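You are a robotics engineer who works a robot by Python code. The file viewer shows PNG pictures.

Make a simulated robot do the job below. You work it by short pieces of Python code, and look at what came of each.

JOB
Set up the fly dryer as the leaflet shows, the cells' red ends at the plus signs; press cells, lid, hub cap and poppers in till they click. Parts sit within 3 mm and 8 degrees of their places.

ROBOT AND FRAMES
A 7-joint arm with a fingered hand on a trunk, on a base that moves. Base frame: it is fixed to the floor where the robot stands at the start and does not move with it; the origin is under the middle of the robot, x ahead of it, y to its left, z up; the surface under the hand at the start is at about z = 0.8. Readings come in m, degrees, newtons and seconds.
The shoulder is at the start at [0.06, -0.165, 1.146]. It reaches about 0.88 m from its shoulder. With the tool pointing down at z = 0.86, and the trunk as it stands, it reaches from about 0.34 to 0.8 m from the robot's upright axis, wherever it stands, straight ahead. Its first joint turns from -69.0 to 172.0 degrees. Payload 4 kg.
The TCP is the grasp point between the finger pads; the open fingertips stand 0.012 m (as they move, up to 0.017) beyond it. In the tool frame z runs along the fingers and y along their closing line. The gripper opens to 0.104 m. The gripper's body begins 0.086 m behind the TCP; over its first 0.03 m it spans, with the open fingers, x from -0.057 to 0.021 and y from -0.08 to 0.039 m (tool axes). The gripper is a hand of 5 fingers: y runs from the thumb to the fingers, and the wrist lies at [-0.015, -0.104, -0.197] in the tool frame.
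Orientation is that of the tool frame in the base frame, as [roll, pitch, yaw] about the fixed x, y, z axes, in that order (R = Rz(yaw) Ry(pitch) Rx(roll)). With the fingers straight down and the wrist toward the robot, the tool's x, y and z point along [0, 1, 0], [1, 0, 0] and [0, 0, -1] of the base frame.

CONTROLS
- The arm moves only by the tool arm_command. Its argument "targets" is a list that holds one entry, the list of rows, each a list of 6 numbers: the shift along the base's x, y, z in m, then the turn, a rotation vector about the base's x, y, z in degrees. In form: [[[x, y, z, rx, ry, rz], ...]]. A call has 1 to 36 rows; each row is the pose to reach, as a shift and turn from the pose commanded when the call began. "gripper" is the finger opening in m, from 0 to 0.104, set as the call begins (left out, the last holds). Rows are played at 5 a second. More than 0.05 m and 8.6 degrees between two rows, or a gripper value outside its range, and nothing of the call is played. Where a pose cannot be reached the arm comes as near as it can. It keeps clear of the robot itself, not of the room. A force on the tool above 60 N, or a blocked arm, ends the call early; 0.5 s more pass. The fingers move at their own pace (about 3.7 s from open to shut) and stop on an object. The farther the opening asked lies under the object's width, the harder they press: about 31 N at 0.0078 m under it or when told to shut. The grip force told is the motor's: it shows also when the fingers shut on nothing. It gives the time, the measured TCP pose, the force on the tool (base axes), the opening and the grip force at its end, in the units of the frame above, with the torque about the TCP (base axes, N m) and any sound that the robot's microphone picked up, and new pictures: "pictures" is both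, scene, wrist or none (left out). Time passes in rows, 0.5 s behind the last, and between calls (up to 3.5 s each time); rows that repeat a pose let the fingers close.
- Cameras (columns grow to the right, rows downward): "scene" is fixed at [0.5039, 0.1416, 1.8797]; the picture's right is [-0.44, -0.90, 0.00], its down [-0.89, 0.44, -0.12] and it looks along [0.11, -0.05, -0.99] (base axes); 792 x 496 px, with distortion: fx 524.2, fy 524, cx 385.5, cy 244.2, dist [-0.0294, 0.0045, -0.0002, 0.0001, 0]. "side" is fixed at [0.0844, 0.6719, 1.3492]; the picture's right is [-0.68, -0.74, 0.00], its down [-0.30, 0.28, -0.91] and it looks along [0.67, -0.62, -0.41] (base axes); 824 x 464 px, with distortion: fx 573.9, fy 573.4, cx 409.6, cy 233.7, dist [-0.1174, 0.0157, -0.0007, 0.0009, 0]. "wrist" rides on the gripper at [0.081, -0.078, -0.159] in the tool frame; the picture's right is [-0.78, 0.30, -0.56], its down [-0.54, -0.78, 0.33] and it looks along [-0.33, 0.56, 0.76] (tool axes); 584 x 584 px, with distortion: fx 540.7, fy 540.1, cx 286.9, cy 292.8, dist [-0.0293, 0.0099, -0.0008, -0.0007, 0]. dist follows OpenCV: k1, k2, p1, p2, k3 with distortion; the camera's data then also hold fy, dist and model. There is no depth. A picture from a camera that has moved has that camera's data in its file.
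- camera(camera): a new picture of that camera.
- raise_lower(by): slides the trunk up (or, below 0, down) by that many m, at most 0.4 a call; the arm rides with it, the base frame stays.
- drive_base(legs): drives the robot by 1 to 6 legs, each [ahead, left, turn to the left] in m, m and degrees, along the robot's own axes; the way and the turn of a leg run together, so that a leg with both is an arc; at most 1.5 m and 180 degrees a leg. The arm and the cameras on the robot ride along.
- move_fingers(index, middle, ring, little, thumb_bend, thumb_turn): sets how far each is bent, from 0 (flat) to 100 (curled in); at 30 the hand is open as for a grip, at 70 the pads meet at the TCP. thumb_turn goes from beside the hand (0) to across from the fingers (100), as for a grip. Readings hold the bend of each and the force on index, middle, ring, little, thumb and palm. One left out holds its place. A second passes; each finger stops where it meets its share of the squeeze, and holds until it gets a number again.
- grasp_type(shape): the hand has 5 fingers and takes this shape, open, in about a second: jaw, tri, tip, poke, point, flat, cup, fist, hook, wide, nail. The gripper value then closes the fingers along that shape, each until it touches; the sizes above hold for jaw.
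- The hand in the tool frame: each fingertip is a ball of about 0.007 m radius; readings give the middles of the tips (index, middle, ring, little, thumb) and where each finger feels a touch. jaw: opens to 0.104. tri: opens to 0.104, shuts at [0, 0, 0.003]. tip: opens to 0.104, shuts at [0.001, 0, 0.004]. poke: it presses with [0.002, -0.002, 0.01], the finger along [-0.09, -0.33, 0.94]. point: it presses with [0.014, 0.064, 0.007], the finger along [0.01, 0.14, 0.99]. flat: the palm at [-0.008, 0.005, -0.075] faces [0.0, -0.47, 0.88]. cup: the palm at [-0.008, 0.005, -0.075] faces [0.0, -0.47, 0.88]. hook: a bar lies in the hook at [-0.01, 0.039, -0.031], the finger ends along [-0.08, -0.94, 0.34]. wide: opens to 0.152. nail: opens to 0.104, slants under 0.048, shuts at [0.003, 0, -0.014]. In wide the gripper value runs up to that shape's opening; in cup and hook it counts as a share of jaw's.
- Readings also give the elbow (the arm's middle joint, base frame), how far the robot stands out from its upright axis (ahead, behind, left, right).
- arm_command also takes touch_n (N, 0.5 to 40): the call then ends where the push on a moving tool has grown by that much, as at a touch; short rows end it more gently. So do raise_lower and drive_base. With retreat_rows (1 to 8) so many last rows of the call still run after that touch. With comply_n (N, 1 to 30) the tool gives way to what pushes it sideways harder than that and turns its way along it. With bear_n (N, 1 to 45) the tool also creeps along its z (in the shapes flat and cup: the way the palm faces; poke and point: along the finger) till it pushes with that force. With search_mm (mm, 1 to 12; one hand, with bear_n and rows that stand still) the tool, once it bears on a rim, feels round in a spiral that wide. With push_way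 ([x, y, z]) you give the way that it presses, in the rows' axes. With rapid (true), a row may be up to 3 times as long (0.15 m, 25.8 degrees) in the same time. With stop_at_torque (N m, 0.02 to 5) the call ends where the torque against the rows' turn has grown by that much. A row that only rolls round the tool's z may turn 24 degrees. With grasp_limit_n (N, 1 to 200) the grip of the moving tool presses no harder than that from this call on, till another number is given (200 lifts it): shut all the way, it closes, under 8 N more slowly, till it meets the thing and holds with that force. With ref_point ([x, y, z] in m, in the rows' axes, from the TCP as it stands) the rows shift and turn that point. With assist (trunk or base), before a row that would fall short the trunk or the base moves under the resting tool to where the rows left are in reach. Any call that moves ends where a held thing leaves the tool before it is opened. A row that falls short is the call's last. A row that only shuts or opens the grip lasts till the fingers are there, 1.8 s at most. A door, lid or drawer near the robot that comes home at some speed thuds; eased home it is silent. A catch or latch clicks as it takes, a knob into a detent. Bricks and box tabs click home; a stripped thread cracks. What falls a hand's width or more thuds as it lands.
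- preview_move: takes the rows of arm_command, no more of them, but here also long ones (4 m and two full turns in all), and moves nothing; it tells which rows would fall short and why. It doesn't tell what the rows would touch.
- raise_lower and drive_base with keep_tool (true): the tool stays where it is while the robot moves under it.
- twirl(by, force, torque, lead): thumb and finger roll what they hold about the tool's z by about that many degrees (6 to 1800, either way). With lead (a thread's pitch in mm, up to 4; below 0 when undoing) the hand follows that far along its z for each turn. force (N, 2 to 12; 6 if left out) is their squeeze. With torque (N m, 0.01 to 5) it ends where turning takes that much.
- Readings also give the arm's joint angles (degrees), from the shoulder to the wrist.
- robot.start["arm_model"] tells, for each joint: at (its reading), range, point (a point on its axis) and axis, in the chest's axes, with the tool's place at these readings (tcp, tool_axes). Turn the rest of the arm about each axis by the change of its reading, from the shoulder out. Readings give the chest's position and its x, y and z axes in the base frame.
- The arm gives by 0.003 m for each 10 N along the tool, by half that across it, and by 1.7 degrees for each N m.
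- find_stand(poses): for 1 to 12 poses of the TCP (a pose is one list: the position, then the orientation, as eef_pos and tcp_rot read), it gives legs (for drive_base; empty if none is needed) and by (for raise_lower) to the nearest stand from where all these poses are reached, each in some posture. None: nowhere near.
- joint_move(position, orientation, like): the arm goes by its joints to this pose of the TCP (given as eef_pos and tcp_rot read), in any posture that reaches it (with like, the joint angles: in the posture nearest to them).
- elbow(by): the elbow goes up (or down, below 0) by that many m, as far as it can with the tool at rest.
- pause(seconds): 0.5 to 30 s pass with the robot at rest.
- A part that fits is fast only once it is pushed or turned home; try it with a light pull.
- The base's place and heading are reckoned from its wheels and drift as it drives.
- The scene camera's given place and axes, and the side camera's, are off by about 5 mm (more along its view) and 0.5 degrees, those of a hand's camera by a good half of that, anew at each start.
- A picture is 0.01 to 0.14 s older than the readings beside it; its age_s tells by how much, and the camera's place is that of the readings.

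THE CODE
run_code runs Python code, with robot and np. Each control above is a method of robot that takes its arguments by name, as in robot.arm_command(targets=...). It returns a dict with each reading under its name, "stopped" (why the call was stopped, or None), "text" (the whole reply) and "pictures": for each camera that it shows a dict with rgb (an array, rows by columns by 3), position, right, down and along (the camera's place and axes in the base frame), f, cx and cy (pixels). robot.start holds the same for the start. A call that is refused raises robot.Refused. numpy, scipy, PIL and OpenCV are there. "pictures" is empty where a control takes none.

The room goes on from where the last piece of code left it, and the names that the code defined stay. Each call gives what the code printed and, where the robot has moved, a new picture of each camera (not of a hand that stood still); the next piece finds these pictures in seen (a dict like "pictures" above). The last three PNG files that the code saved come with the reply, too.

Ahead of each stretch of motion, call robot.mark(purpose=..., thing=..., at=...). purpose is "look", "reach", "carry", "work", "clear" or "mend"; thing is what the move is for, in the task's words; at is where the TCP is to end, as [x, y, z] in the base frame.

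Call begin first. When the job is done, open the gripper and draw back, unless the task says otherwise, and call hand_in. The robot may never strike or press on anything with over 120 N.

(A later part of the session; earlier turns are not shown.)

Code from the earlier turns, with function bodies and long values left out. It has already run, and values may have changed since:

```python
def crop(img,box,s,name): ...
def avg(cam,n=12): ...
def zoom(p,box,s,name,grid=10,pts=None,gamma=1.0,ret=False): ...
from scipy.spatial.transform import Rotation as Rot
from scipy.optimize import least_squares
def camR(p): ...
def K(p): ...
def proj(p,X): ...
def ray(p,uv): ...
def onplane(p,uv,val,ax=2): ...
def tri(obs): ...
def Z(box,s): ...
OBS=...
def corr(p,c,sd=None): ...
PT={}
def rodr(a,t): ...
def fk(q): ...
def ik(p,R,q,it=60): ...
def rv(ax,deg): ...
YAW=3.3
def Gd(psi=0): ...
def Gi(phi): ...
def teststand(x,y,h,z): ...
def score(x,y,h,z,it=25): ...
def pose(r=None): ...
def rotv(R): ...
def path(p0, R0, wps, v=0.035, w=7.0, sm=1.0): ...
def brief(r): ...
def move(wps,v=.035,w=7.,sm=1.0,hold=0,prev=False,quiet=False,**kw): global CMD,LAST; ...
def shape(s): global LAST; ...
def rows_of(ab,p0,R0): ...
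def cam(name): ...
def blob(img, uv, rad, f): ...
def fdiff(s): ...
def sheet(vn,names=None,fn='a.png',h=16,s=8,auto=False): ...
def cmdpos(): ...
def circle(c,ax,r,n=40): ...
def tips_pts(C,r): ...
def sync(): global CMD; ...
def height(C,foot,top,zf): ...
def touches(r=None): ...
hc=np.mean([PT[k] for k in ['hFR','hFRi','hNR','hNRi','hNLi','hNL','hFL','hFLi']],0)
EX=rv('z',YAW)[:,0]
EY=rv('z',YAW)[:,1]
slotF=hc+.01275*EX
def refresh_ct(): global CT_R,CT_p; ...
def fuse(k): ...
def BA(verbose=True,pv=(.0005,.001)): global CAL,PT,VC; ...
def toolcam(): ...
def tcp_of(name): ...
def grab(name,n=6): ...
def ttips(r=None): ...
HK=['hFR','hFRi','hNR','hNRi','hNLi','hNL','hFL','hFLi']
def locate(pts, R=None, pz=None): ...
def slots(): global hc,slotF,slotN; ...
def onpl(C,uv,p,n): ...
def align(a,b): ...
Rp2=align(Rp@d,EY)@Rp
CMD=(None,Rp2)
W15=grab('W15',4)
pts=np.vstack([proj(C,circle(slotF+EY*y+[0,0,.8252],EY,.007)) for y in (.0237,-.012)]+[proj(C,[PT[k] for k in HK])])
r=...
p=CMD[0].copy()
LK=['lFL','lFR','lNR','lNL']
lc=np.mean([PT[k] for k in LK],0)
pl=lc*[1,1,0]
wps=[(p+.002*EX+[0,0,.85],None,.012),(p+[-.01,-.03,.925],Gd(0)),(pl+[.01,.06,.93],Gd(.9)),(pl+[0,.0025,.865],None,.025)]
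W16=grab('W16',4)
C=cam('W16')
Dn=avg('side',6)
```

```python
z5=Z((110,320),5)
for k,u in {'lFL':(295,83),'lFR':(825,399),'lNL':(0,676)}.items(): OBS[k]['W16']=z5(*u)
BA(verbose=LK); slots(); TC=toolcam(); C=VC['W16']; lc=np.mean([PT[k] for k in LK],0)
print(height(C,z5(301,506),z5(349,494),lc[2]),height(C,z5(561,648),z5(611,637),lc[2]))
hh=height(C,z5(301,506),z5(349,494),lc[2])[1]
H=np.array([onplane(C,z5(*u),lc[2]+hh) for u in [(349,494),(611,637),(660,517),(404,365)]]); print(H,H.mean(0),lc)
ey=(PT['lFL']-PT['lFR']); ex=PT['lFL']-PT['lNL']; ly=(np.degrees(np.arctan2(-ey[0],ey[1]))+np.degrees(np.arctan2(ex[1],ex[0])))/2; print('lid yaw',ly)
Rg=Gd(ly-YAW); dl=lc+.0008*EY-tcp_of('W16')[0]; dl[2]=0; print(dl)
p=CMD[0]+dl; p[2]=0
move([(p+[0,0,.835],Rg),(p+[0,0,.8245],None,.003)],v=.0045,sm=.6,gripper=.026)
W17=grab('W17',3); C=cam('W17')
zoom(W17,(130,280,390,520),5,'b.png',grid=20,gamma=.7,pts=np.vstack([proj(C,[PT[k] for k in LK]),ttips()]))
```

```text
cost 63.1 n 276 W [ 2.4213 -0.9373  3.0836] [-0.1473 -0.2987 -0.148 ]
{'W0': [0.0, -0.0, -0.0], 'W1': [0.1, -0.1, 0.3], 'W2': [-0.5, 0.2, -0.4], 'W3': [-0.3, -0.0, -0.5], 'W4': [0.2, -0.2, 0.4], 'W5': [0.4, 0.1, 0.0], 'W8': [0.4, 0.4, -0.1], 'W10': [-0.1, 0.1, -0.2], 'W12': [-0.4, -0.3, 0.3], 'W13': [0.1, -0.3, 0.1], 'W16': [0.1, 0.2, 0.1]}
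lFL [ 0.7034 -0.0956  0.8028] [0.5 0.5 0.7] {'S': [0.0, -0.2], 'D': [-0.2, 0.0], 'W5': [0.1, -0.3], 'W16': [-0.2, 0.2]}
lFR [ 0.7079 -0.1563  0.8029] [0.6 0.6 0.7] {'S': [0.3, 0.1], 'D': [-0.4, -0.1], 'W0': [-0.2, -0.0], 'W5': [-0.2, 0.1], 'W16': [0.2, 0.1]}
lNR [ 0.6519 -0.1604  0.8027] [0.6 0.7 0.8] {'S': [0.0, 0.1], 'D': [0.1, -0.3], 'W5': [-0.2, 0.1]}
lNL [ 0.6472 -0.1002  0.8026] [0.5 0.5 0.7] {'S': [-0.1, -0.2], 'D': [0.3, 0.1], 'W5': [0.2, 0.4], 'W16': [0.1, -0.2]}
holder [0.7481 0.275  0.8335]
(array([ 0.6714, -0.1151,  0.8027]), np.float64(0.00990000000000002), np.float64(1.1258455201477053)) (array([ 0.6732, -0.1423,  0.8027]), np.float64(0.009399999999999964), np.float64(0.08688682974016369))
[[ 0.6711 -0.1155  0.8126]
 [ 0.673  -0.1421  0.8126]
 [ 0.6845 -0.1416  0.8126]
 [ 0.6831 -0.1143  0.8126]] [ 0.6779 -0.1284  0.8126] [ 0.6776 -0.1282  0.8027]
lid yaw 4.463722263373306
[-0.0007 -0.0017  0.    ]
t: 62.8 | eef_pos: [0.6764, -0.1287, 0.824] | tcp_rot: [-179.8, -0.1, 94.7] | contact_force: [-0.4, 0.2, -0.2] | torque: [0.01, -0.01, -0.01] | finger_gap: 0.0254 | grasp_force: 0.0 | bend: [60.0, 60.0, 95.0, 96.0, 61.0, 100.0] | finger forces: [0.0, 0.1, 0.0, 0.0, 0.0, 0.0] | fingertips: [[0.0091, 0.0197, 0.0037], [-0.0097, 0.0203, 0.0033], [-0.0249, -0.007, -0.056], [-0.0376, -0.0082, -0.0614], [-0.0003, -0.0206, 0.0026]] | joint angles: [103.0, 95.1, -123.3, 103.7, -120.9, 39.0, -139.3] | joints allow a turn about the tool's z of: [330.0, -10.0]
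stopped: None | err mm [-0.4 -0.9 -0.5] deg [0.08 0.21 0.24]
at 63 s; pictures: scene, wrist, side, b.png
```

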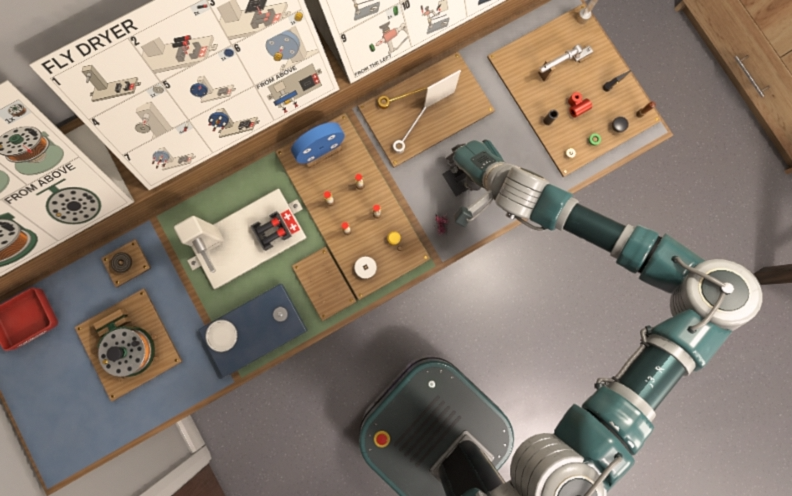

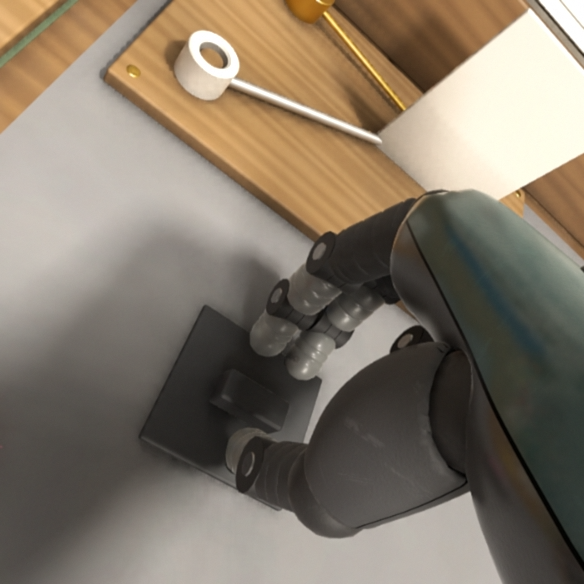

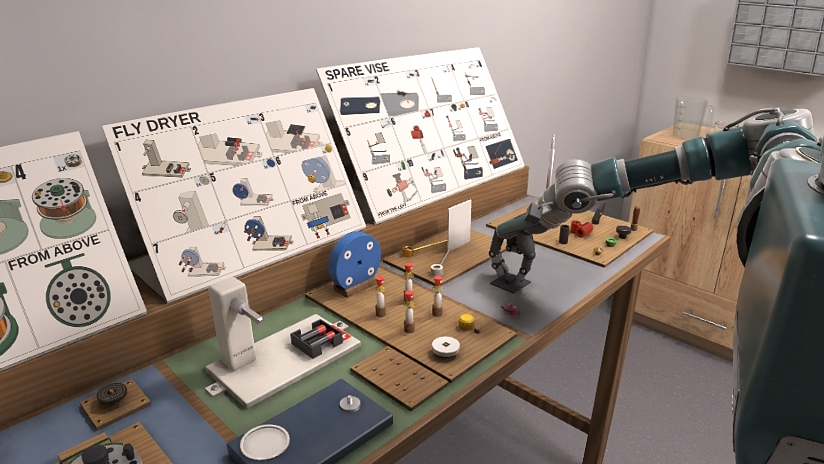

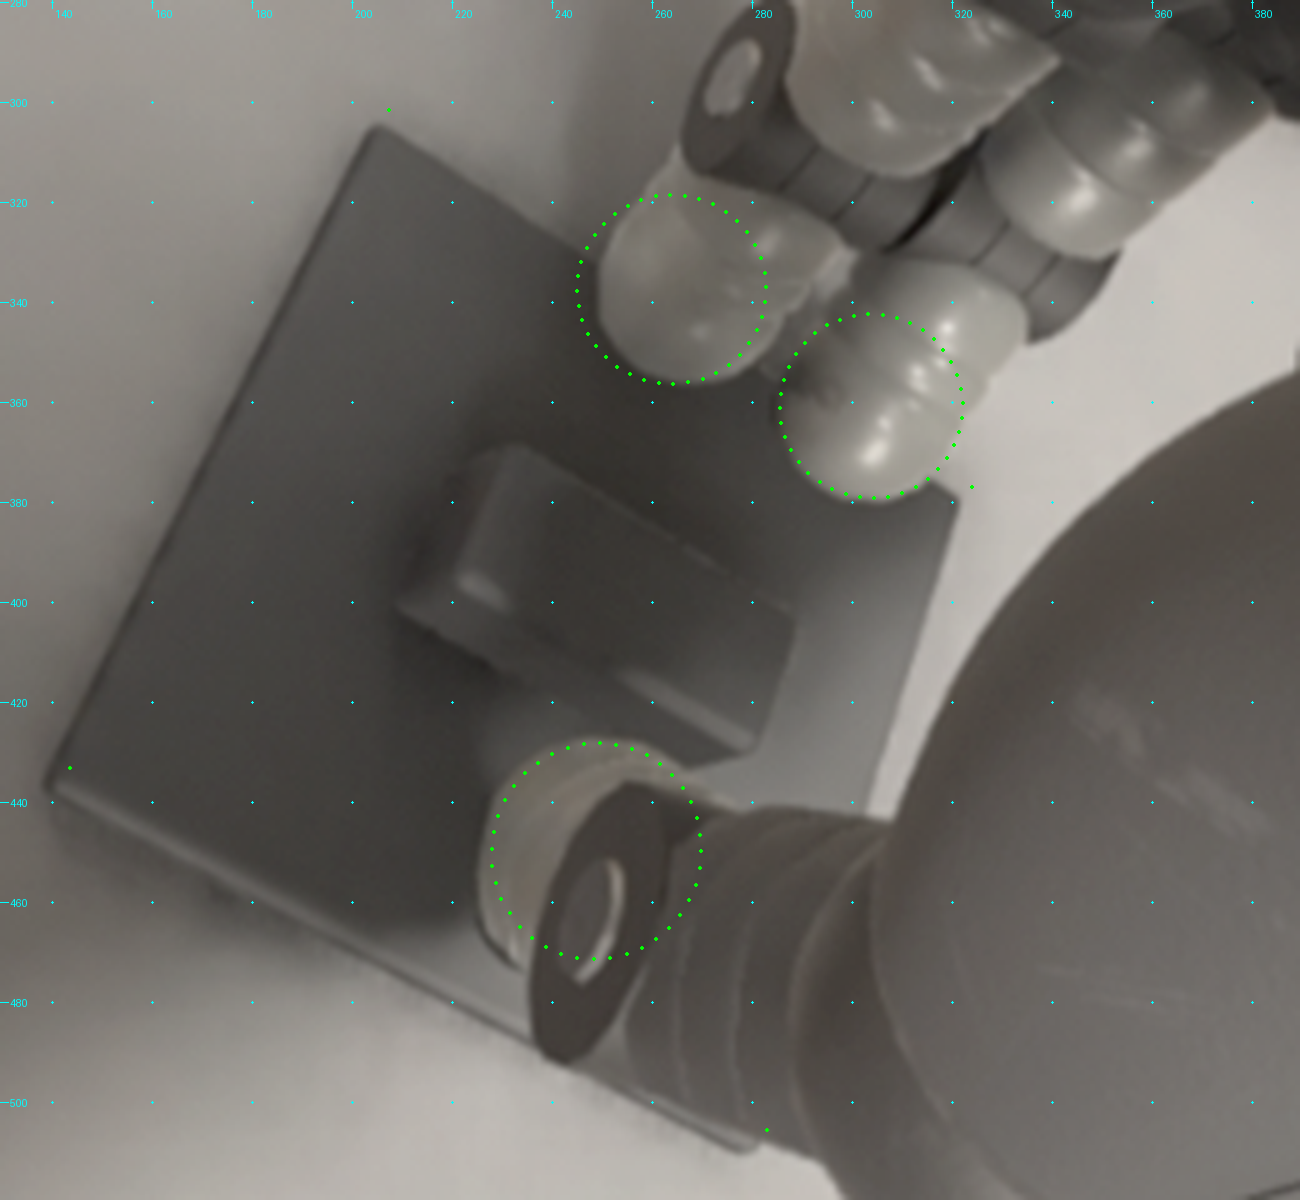

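```python
p=CMD[0]*[1,1,0]
move([(p+[0,0,.8130],None)],v=.003,sm=.3)
move([(CMD[0],None)],sm=.1,hold=2,gripper=0.0,grasp_limit_n=14)
robot.mark(purpose='carry',thing='lid',at=[hc[0],hc[1],.848])
move([(p+[0,0,.832],None)],v=.008,sm=.5)
W18=grab('W18',4)
zoom(W18,(130,270,390,520),5,'b.png',grid=20,gamma=.7,pts=ttips())
Dn=avg('side',6); zoom(Dn,(475,240,545,295),14,'c.png',grid=0,gamma=.7)
```

```text
t: 64.0 | eef_pos: [0.6782, -0.1277, 0.8147] | tcp_rot: [-179.9, -0.1, 94.7] | contact_force: [-1.8, -0.7, 4.6] | torque: [0.0, 0.15, 0.01] | finger_gap: 0.0254 | grasp_force: 0.0 | bend: [60.0, 60.0, 95.0, 96.0, 61.0, 100.0] | finger forces: [0.0, 0.3, 0.0, 0.0, 5.2, 0.0] | fingertips: [[0.0091, 0.0197, 0.0037], [-0.0097, 0.0203, 0.0033], [-0.0249, -0.007, -0.056], [-0.0376, -0.0082, -0.0614], [-0.0003, -0.0206, 0.0026]] | touch: [-, [-0.0131, 0.0172, 0.0123], -, -, [0.0034, -0.0254, 0.0122]] | joint angles: [101.9, 94.2, -124.2, 103.0, -122.2, 37.2, -137.5] | joints allow a turn about the tool's z of: [330.0, -10.0]
stopped: None | err mm [1.4 0.1 1.7] deg [0.09 0.11 0.24]
t: 66.5 | eef_pos: [0.6784, -0.1276, 0.8144] | tcp_rot: [-179.9, -0.2, 94.7] | contact_force: [-0.3, 0.3, 5.1] | mean force: [-1.23, 0.01, 5.86] | torque: [0.02, 0.01, -0.03] | finger_gap: 0.0083 | grasp_force: 13.5 | bend: [65.0, 66.0, 100.0, 100.0, 69.0, 100.0] | finger forces: [8.4, 5.4, 0.0, 0.1, 17.4, 0.0] | fingertips: [[0.0094, 0.0129, 0.004], [-0.0091, 0.0129, 0.0033], [-0.0249, -0.0067, -0.0645], [-0.0363, -0.0071, -0.0686], [-0.0002, -0.0086, 0.0019]] | touch: [[0.0086, 0.0087, 0.0047], [-0.0093, 0.009, 0.0029], -, -, [-0.0001, -0.0054, 0.0057]] | joint angles: [101.9, 94.2, -124.2, 102.9, -122.2, 37.1, -137.5] | joints allow a turn about the tool's z of: [330.0, -10.0]
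stopped: None | err mm [1.6 0.2 1.4] deg [0.19 0.12 0.24]
t: 67.7 | eef_pos: [0.6779, -0.1288, 0.8326] | tcp_rot: [-179.8, -0.2, 94.6] | contact_force: [0.1, 0.0, -0.2] | torque: [0.05, 0.01, -0.03] | finger_gap: 0.0082 | grasp_force: 14.0 | bend: [65.0, 66.0, 100.0, 100.0, 69.0, 100.0] | finger forces: [7.1, 5.8, 0.0, 0.0, 13.9, 0.0] | fingertips: [[0.0094, 0.0129, 0.004], [-0.0091, 0.0129, 0.0033], [-0.0252, -0.004, -0.0656], [-0.0368, -0.006, -0.07], [-0.001, -0.0091, 0.0029]] | touch: [[0.009, 0.0092, 0.0037], [-0.0085, 0.0081, 0.0024], -, -, [0.0005, -0.0036, 0.0042]] | joint angles: [102.7, 95.5, -121.6, 104.2, -120.1, 40.3, -140.1] | joints allow a turn about the tool's z of: [330.0, -10.0]
stopped: None | err mm [ 1.1 -1.   0.6] deg [0.18 0.22 0.14]
at 68 s; pictures: scene, wrist, side, b.png, c.png
```

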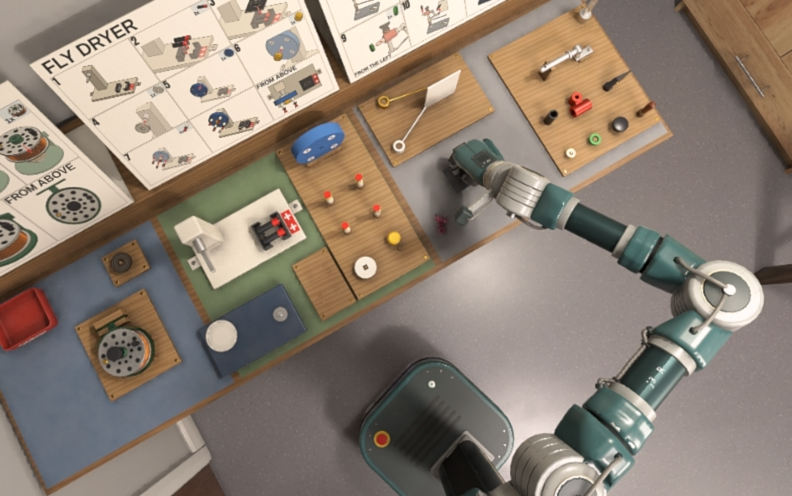

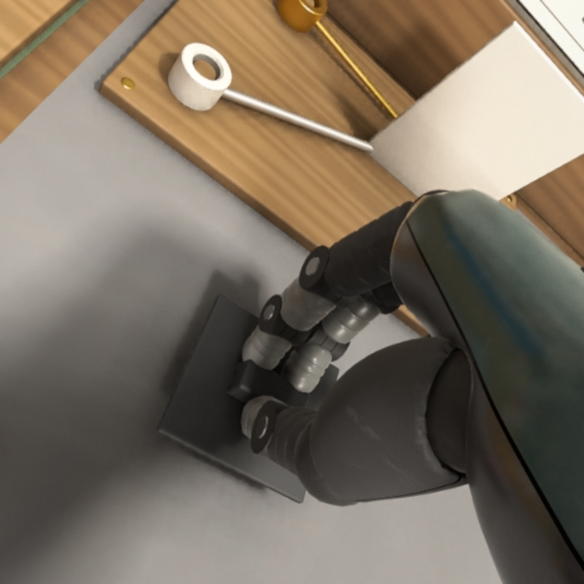

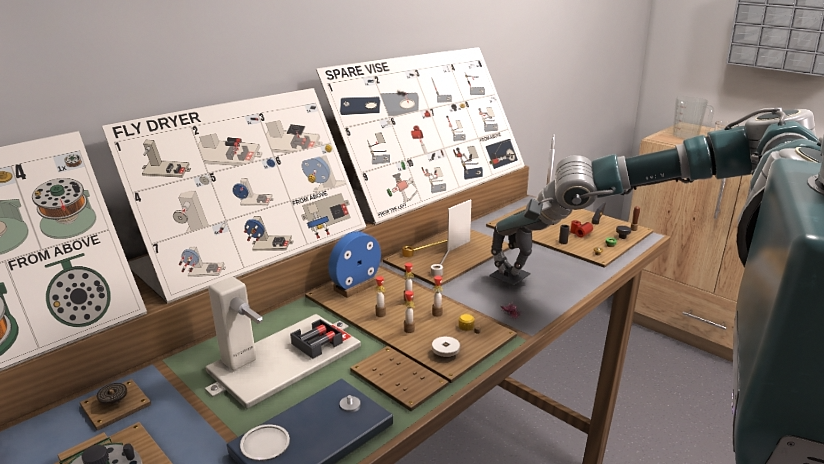

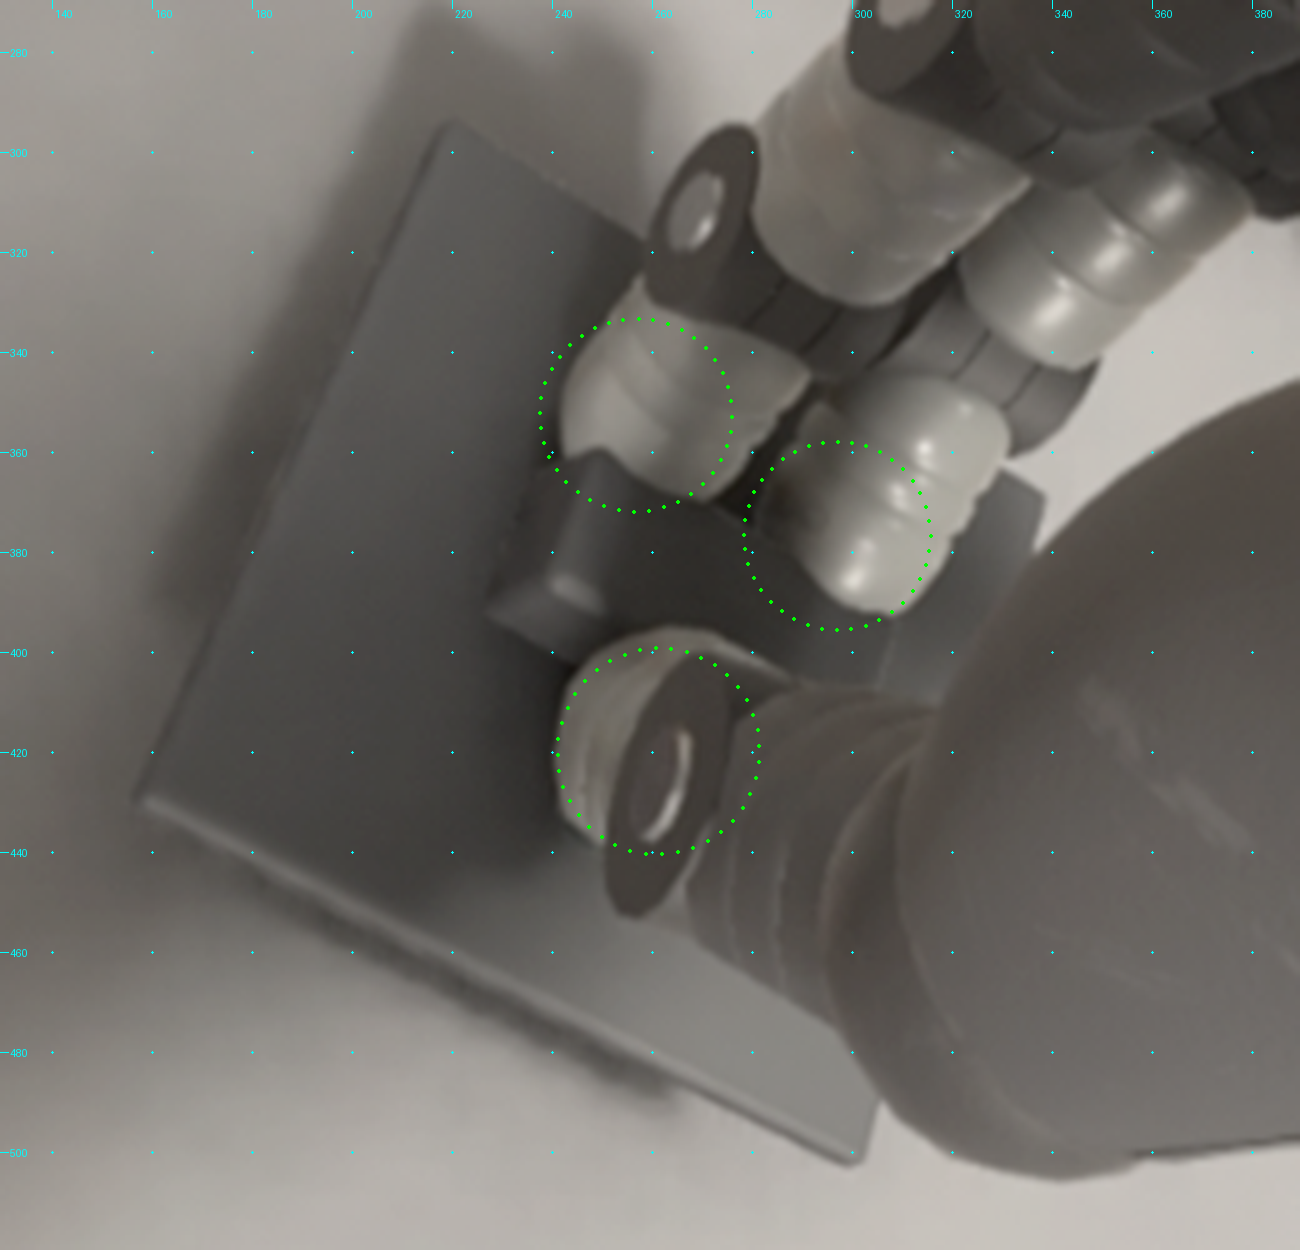

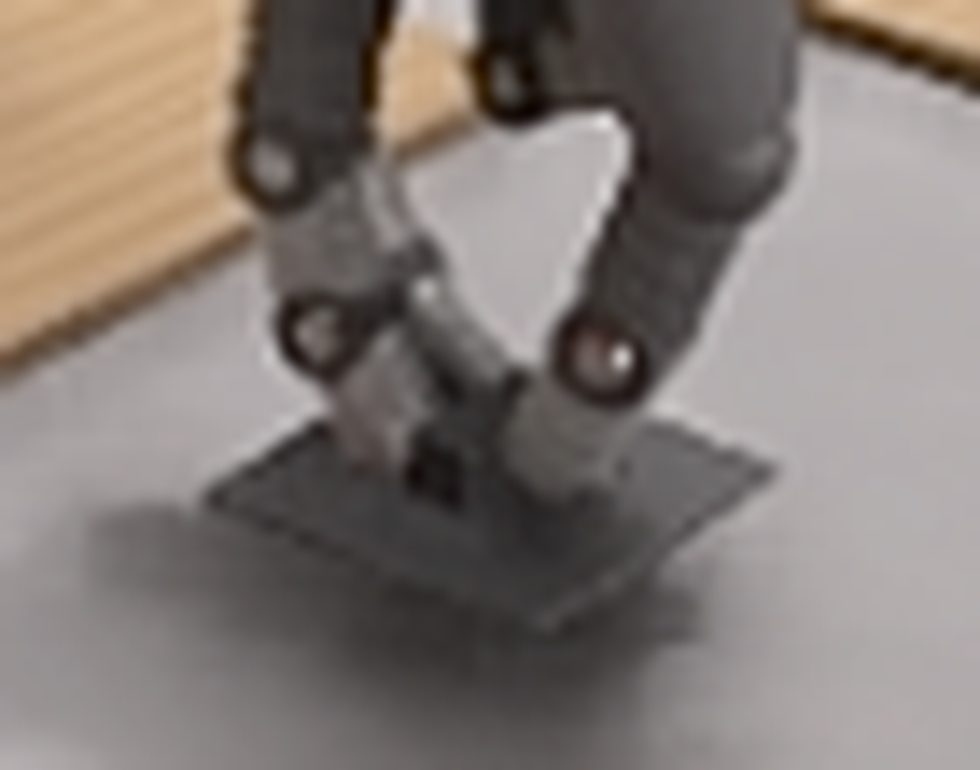

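```python
def fitheld(wobs,dobs,vn,x0,sobs=()):
    TC=toolcam(); pt,Rt=tcp_of(vn)
    def f(x):
        R=Rot.from_rotvec(x[3:6]).as_matrix(); r=[(proj(TC,x[:3]+R@np.array(m))[0]-u)/.5 for m,u in wobs]
        r+=[(proj(VC['D'],pt+x[6:9]+Rt@(x[:3]+R@np.array(m)))[0]-u)/.3 for m,u in dobs]
        r+=[(proj(VC['S'],pt+x[6:9]+Rt@(x[:3]+R@np.array(m)))[0]-u)/.3 for m,u in sobs]
        return np.concatenate(r+[x[6:9]/.0007])
    s=least_squares(f,np.r_[x0,np.zeros(6)],x_scale=.001); sd=np.sqrt(np.diag(np.linalg.inv(s.jac.T@s.jac)))
    print('held',s.x[:3],'rot',np.degrees(s.x[3:6]),'sd',np.round(sd[:3]*1e3,1),np.round(np.degrees(sd[3:6]),1),'res',np.round(s.fun,1))
    return s.x[:3],Rot.from_rotvec(s.x[3:6]).as_matrix()
LM={'FL':(.0303,.0281,0),'FR':(-.0303,.0281,0),'NL':(.0303,-.0281,0),'NR':(-.0303,-.0281,0)}
z5=Z((130,270),5); zd=Z((475,240),14)
lp,lR=fitheld([(LM['FL'],z5(450,116)),(LM['FR'],z5(1048,494)),(LM['NL'],z5(140,805)),(LM['NR'],z5(862,1165))],[(LM['FL'],zd(198,497)),(LM['NL'],zd(540,622)),(LM['NR'],zd(785,466))],'W18',[0,0,.012])
Rp=Gd(0)@lR.T; pH=hc-Rp@lp; print(pH); pH[2]=0; p=CMD[0]*[1,1,0]
if np.linalg.norm(rotv(lR))<15:
    wps=[(p+[.004,.02,.885],None,.025),(p+[.02,.11,.925],Rp),(pH+[-.008,-.06,.925],None),(pH+[0,0,.88],None,.025),(pH+[0,0,.86],None,.012)]
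    move(wps,prev=True); move(wps,sm=.8)
    W19=grab('W19',4); C=cam('W19')
    zoom(W19,(120,270,380,530),5,'b.png',grid=20,gamma=.55,pts=proj(C,[PT[k] for k in HK]))
    Dn=avg('side',6); zoom(Dn,(270,290,350,365),14,'c.png',grid=0,gamma=.55)
```

```text
held [-0.001   0.0021  0.011 ] rot [-0.4522  0.087  -1.097 ] sd [0.2 0.2 0.5] [0.4 0.4 0.2] res [-0.4  0.5 -0.1  0.4 -0.1 -0.5  0.3 -0.3  0.5 -1.5  1.   0.6 -1.1  0.1  0.1  0.7 -0.9]
[0.746  0.276  0.8446]
19 rows; every row is in reach
fingertips at the last pose, as now bent (base frame): [[0.759, 0.285, 0.856], [0.759, 0.267, 0.857], [0.744, 0.251, 0.926], [0.742, 0.239, 0.93], [0.737, 0.274, 0.857]]
t: 71.9 | eef_pos: [0.7462, 0.2758, 0.8596] | tcp_rot: [-179.5, 0.1, 92.3] | contact_force: [-0.3, -0.3, -0.9] | torque: [0.0, 0.0, -0.03] | finger_gap: 0.0079 | grasp_force: 14.5 | bend: [65.0, 66.0, 100.0, 100.0, 69.0, 100.0] | finger forces: [6.4, 6.3, 0.0, 0.0, 14.4, 0.0] | fingertips: [[0.0094, 0.0129, 0.004], [-0.0078, 0.013, 0.0026], [-0.0252, -0.004, -0.0656], [-0.0368, -0.006, -0.07], [-0.0006, -0.0086, 0.0028]] | touch: [[0.0083, 0.0076, 0.004], [-0.008, 0.0087, 0.0035], -, -, [-0.0001, -0.0042, 0.004]] | joint angles: [93.2, 34.5, -109.7, 87.5, -125.2, 64.2, -95.1] | joints allow a turn about the tool's z of: [100.0, -50.0]
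stopped: None | err mm [ 0.2 -0.2 -0.4] deg [-0.01  0.05  0.1 ]
at 72 s; pictures: scene, wrist, side, b.png, c.png
```

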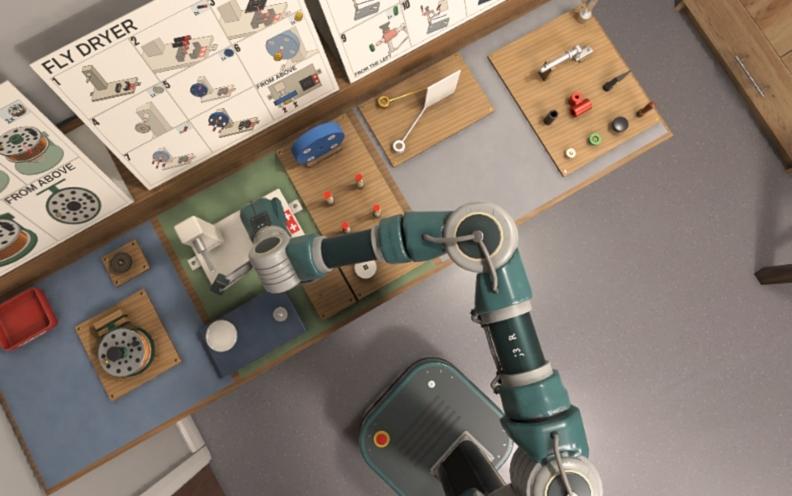

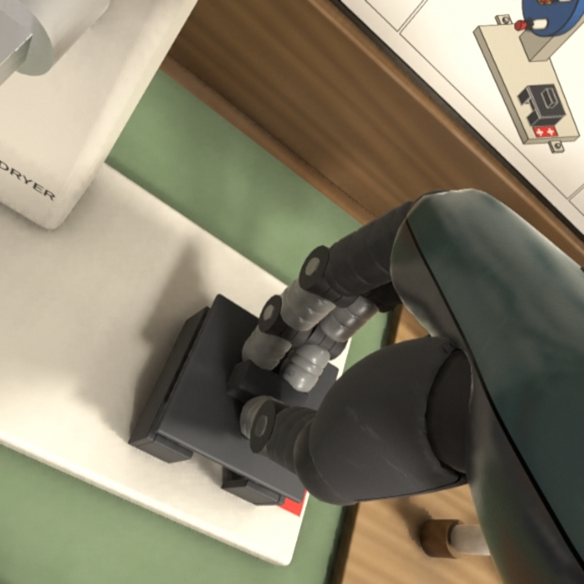

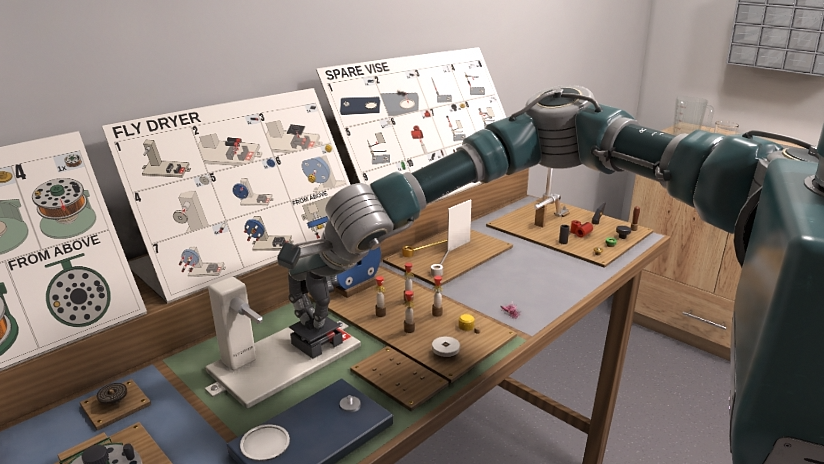

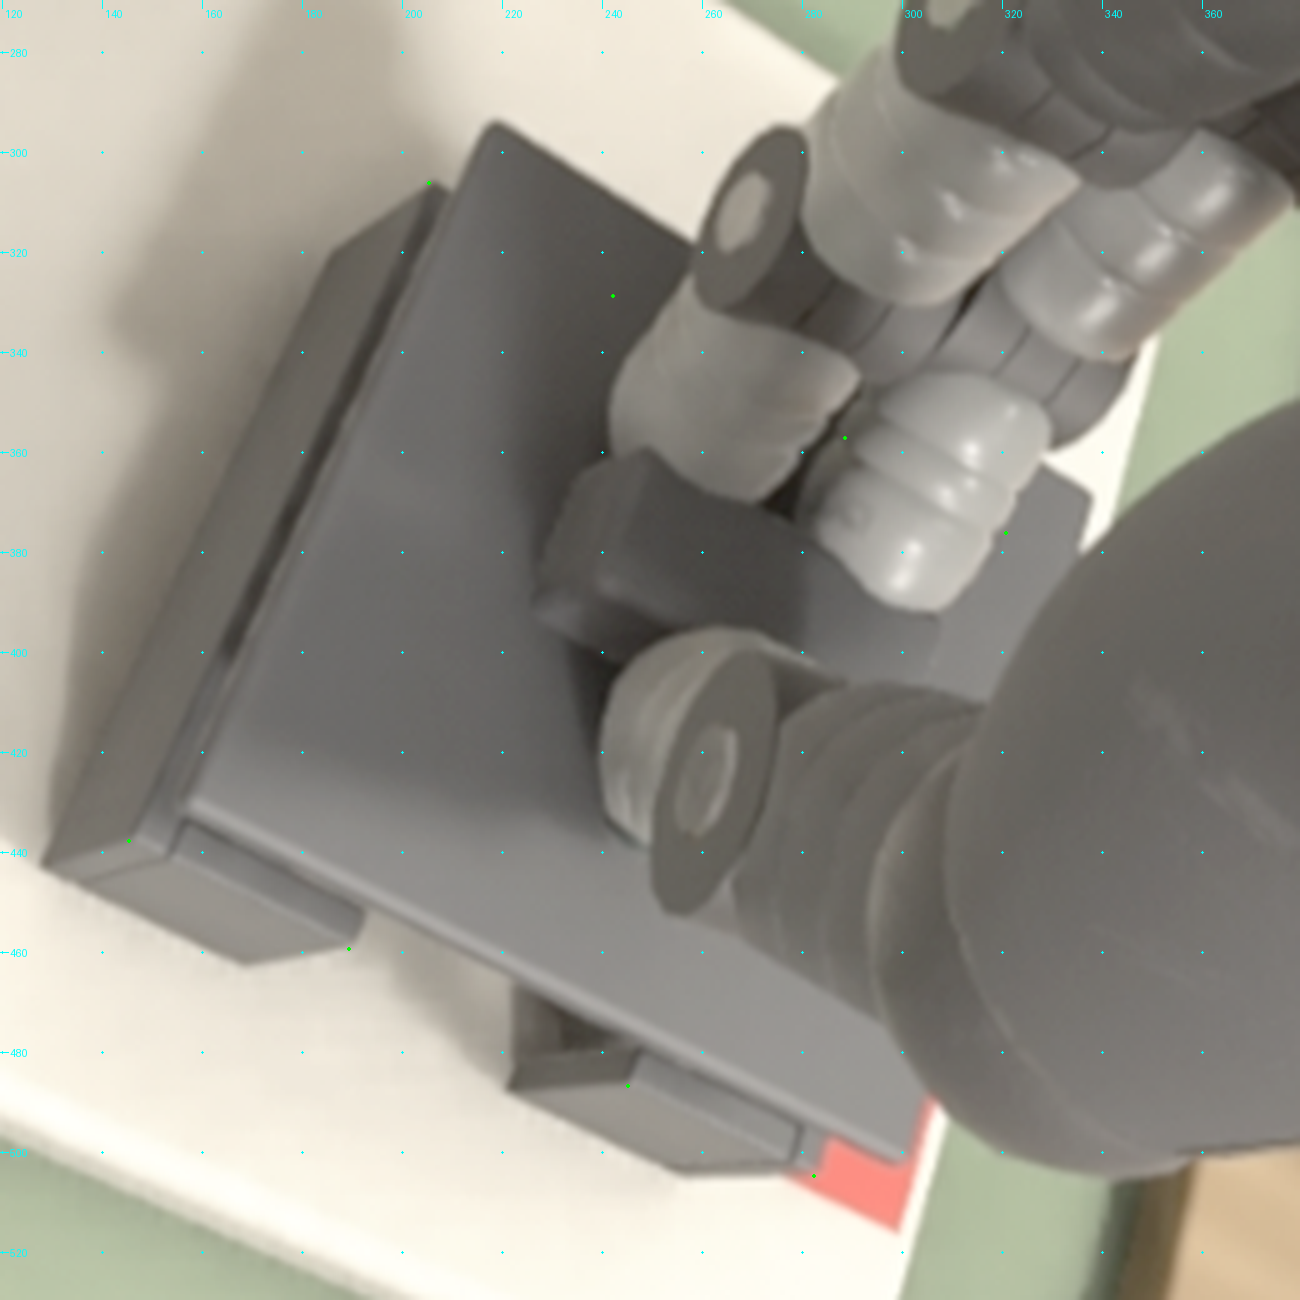

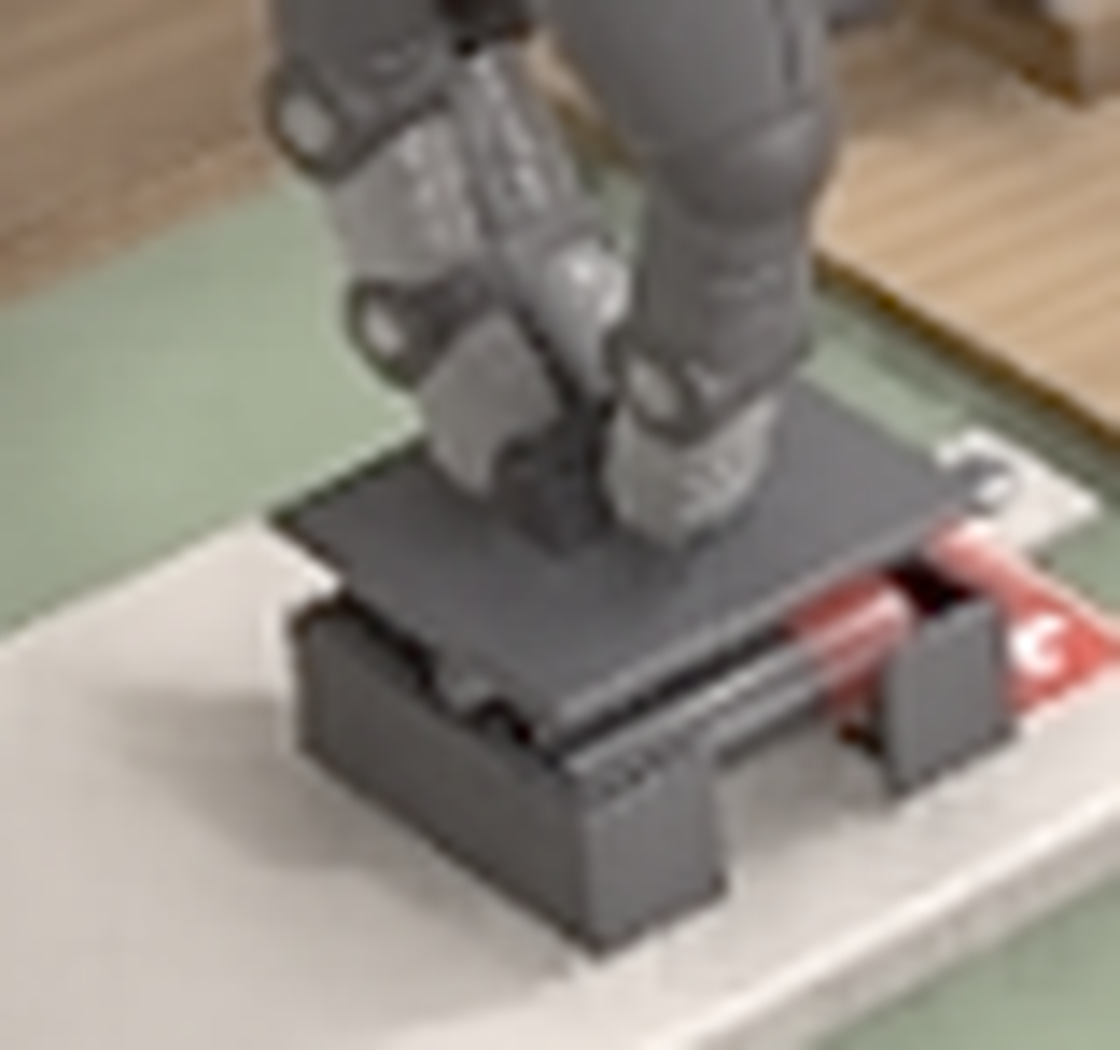

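```python
p=CMD[0]*[1,1,0]+[.0002,-.0002,0]
robot.mark(purpose='work',thing='lid',at=[p[0],p[1],.847])
r=move([(p+[0,0,.849],None,.004),(p+[0,0,.8375],None,.0014)],sm=.3,touch_n=18)
if 'heard' in r['text']:
    if CMD is None: CMD=(None,Rp); sync()
    r=move([(p+[0,0,.8492],None)],v=.004,sm=.2,hold=2)
W20=grab('W20',4); C=cam('W20')
zoom(W20,(120,270,380,530),5,'b.png',grid=20,gamma=.55)
Dn=avg('side',6); zoom(Dn,(270,290,350,365),14,'c.png',grid=0,gamma=.55)
```

```text
t: 75.0 | eef_pos: [0.747, 0.2739, 0.8483] | tcp_rot: [-179.4, -0.2, 92.1] | contact_force: [-2.5, -2.6, 3.0] | torque: [0.01, 0.08, -0.02] | finger_gap: 0.0073 | grasp_force: 14.0 | bend: [66.0, 66.0, 100.0, 100.0, 69.0, 100.0] | finger forces: [6.8, 5.3, 0.0, 0.0, 19.3, 0.1] | fingertips: [[0.0083, 0.0118, 0.0043], [-0.0083, 0.013, 0.0029], [-0.0252, -0.004, -0.0656], [-0.0368, -0.006, -0.07], [-0.0014, -0.008, 0.0036]] | touch: [[0.0083, 0.0075, 0.0026], [-0.0095, 0.0088, 0.0032], -, -, [-0.0004, -0.0062, 0.0047]] | joint angles: [91.9, 34.3, -109.8, 86.6, -126.1, 63.0, -94.6] | joints allow a turn about the tool's z of: [100.0, -50.0] | heard: snap | stopped in row 12: the force on the tool changed by as much as was asked; the commanded pose now lies on the row's line, as far along as the tool got
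stopped: stopped in row 12: the force on the tool changed by as much as was asked; the commanded pose now lies on the row's line, as far along as the tool got | err mm [ 0.8 -1.9 10.8] deg [ 0.29  0.16 -0.1 ]
t: 75.6 | eef_pos: [0.7468, 0.2738, 0.8484] | tcp_rot: [-179.5, -0.2, 92.1] | contact_force: [-0.7, -2.5, -1.3] | mean force: [-1.22, -1.99, -0.32] | torque: [0.0, 0.02, -0.05] | finger_gap: 0.0073 | grasp_force: 13.7 | bend: [66.0, 66.0, 100.0, 100.0, 70.0, 100.0] | finger forces: [7.2, 5.6, 0.0, 0.0, 14.8, 0.0] | fingertips: [[0.0083, 0.0118, 0.0043], [-0.0083, 0.013, 0.0029], [-0.0252, -0.004, -0.0656], [-0.0368, -0.006, -0.07], [-0.0014, -0.008, 0.0036]] | touch: [[0.0078, 0.0079, 0.003], [-0.0087, 0.0078, 0.0021], -, -, [-0.0007, -0.0058, 0.0042]] | joint angles: [91.9, 34.3, -109.8, 86.9, -126.2, 63.3, -94.5] | joints allow a turn about the tool's z of: [100.0, -50.0]
stopped: None | err mm [ 0.6 -2.  -0.8] deg [ 0.29  0.06 -0.1 ]
at 76 s; pictures: scene, wrist, side, b.png, c.png
```

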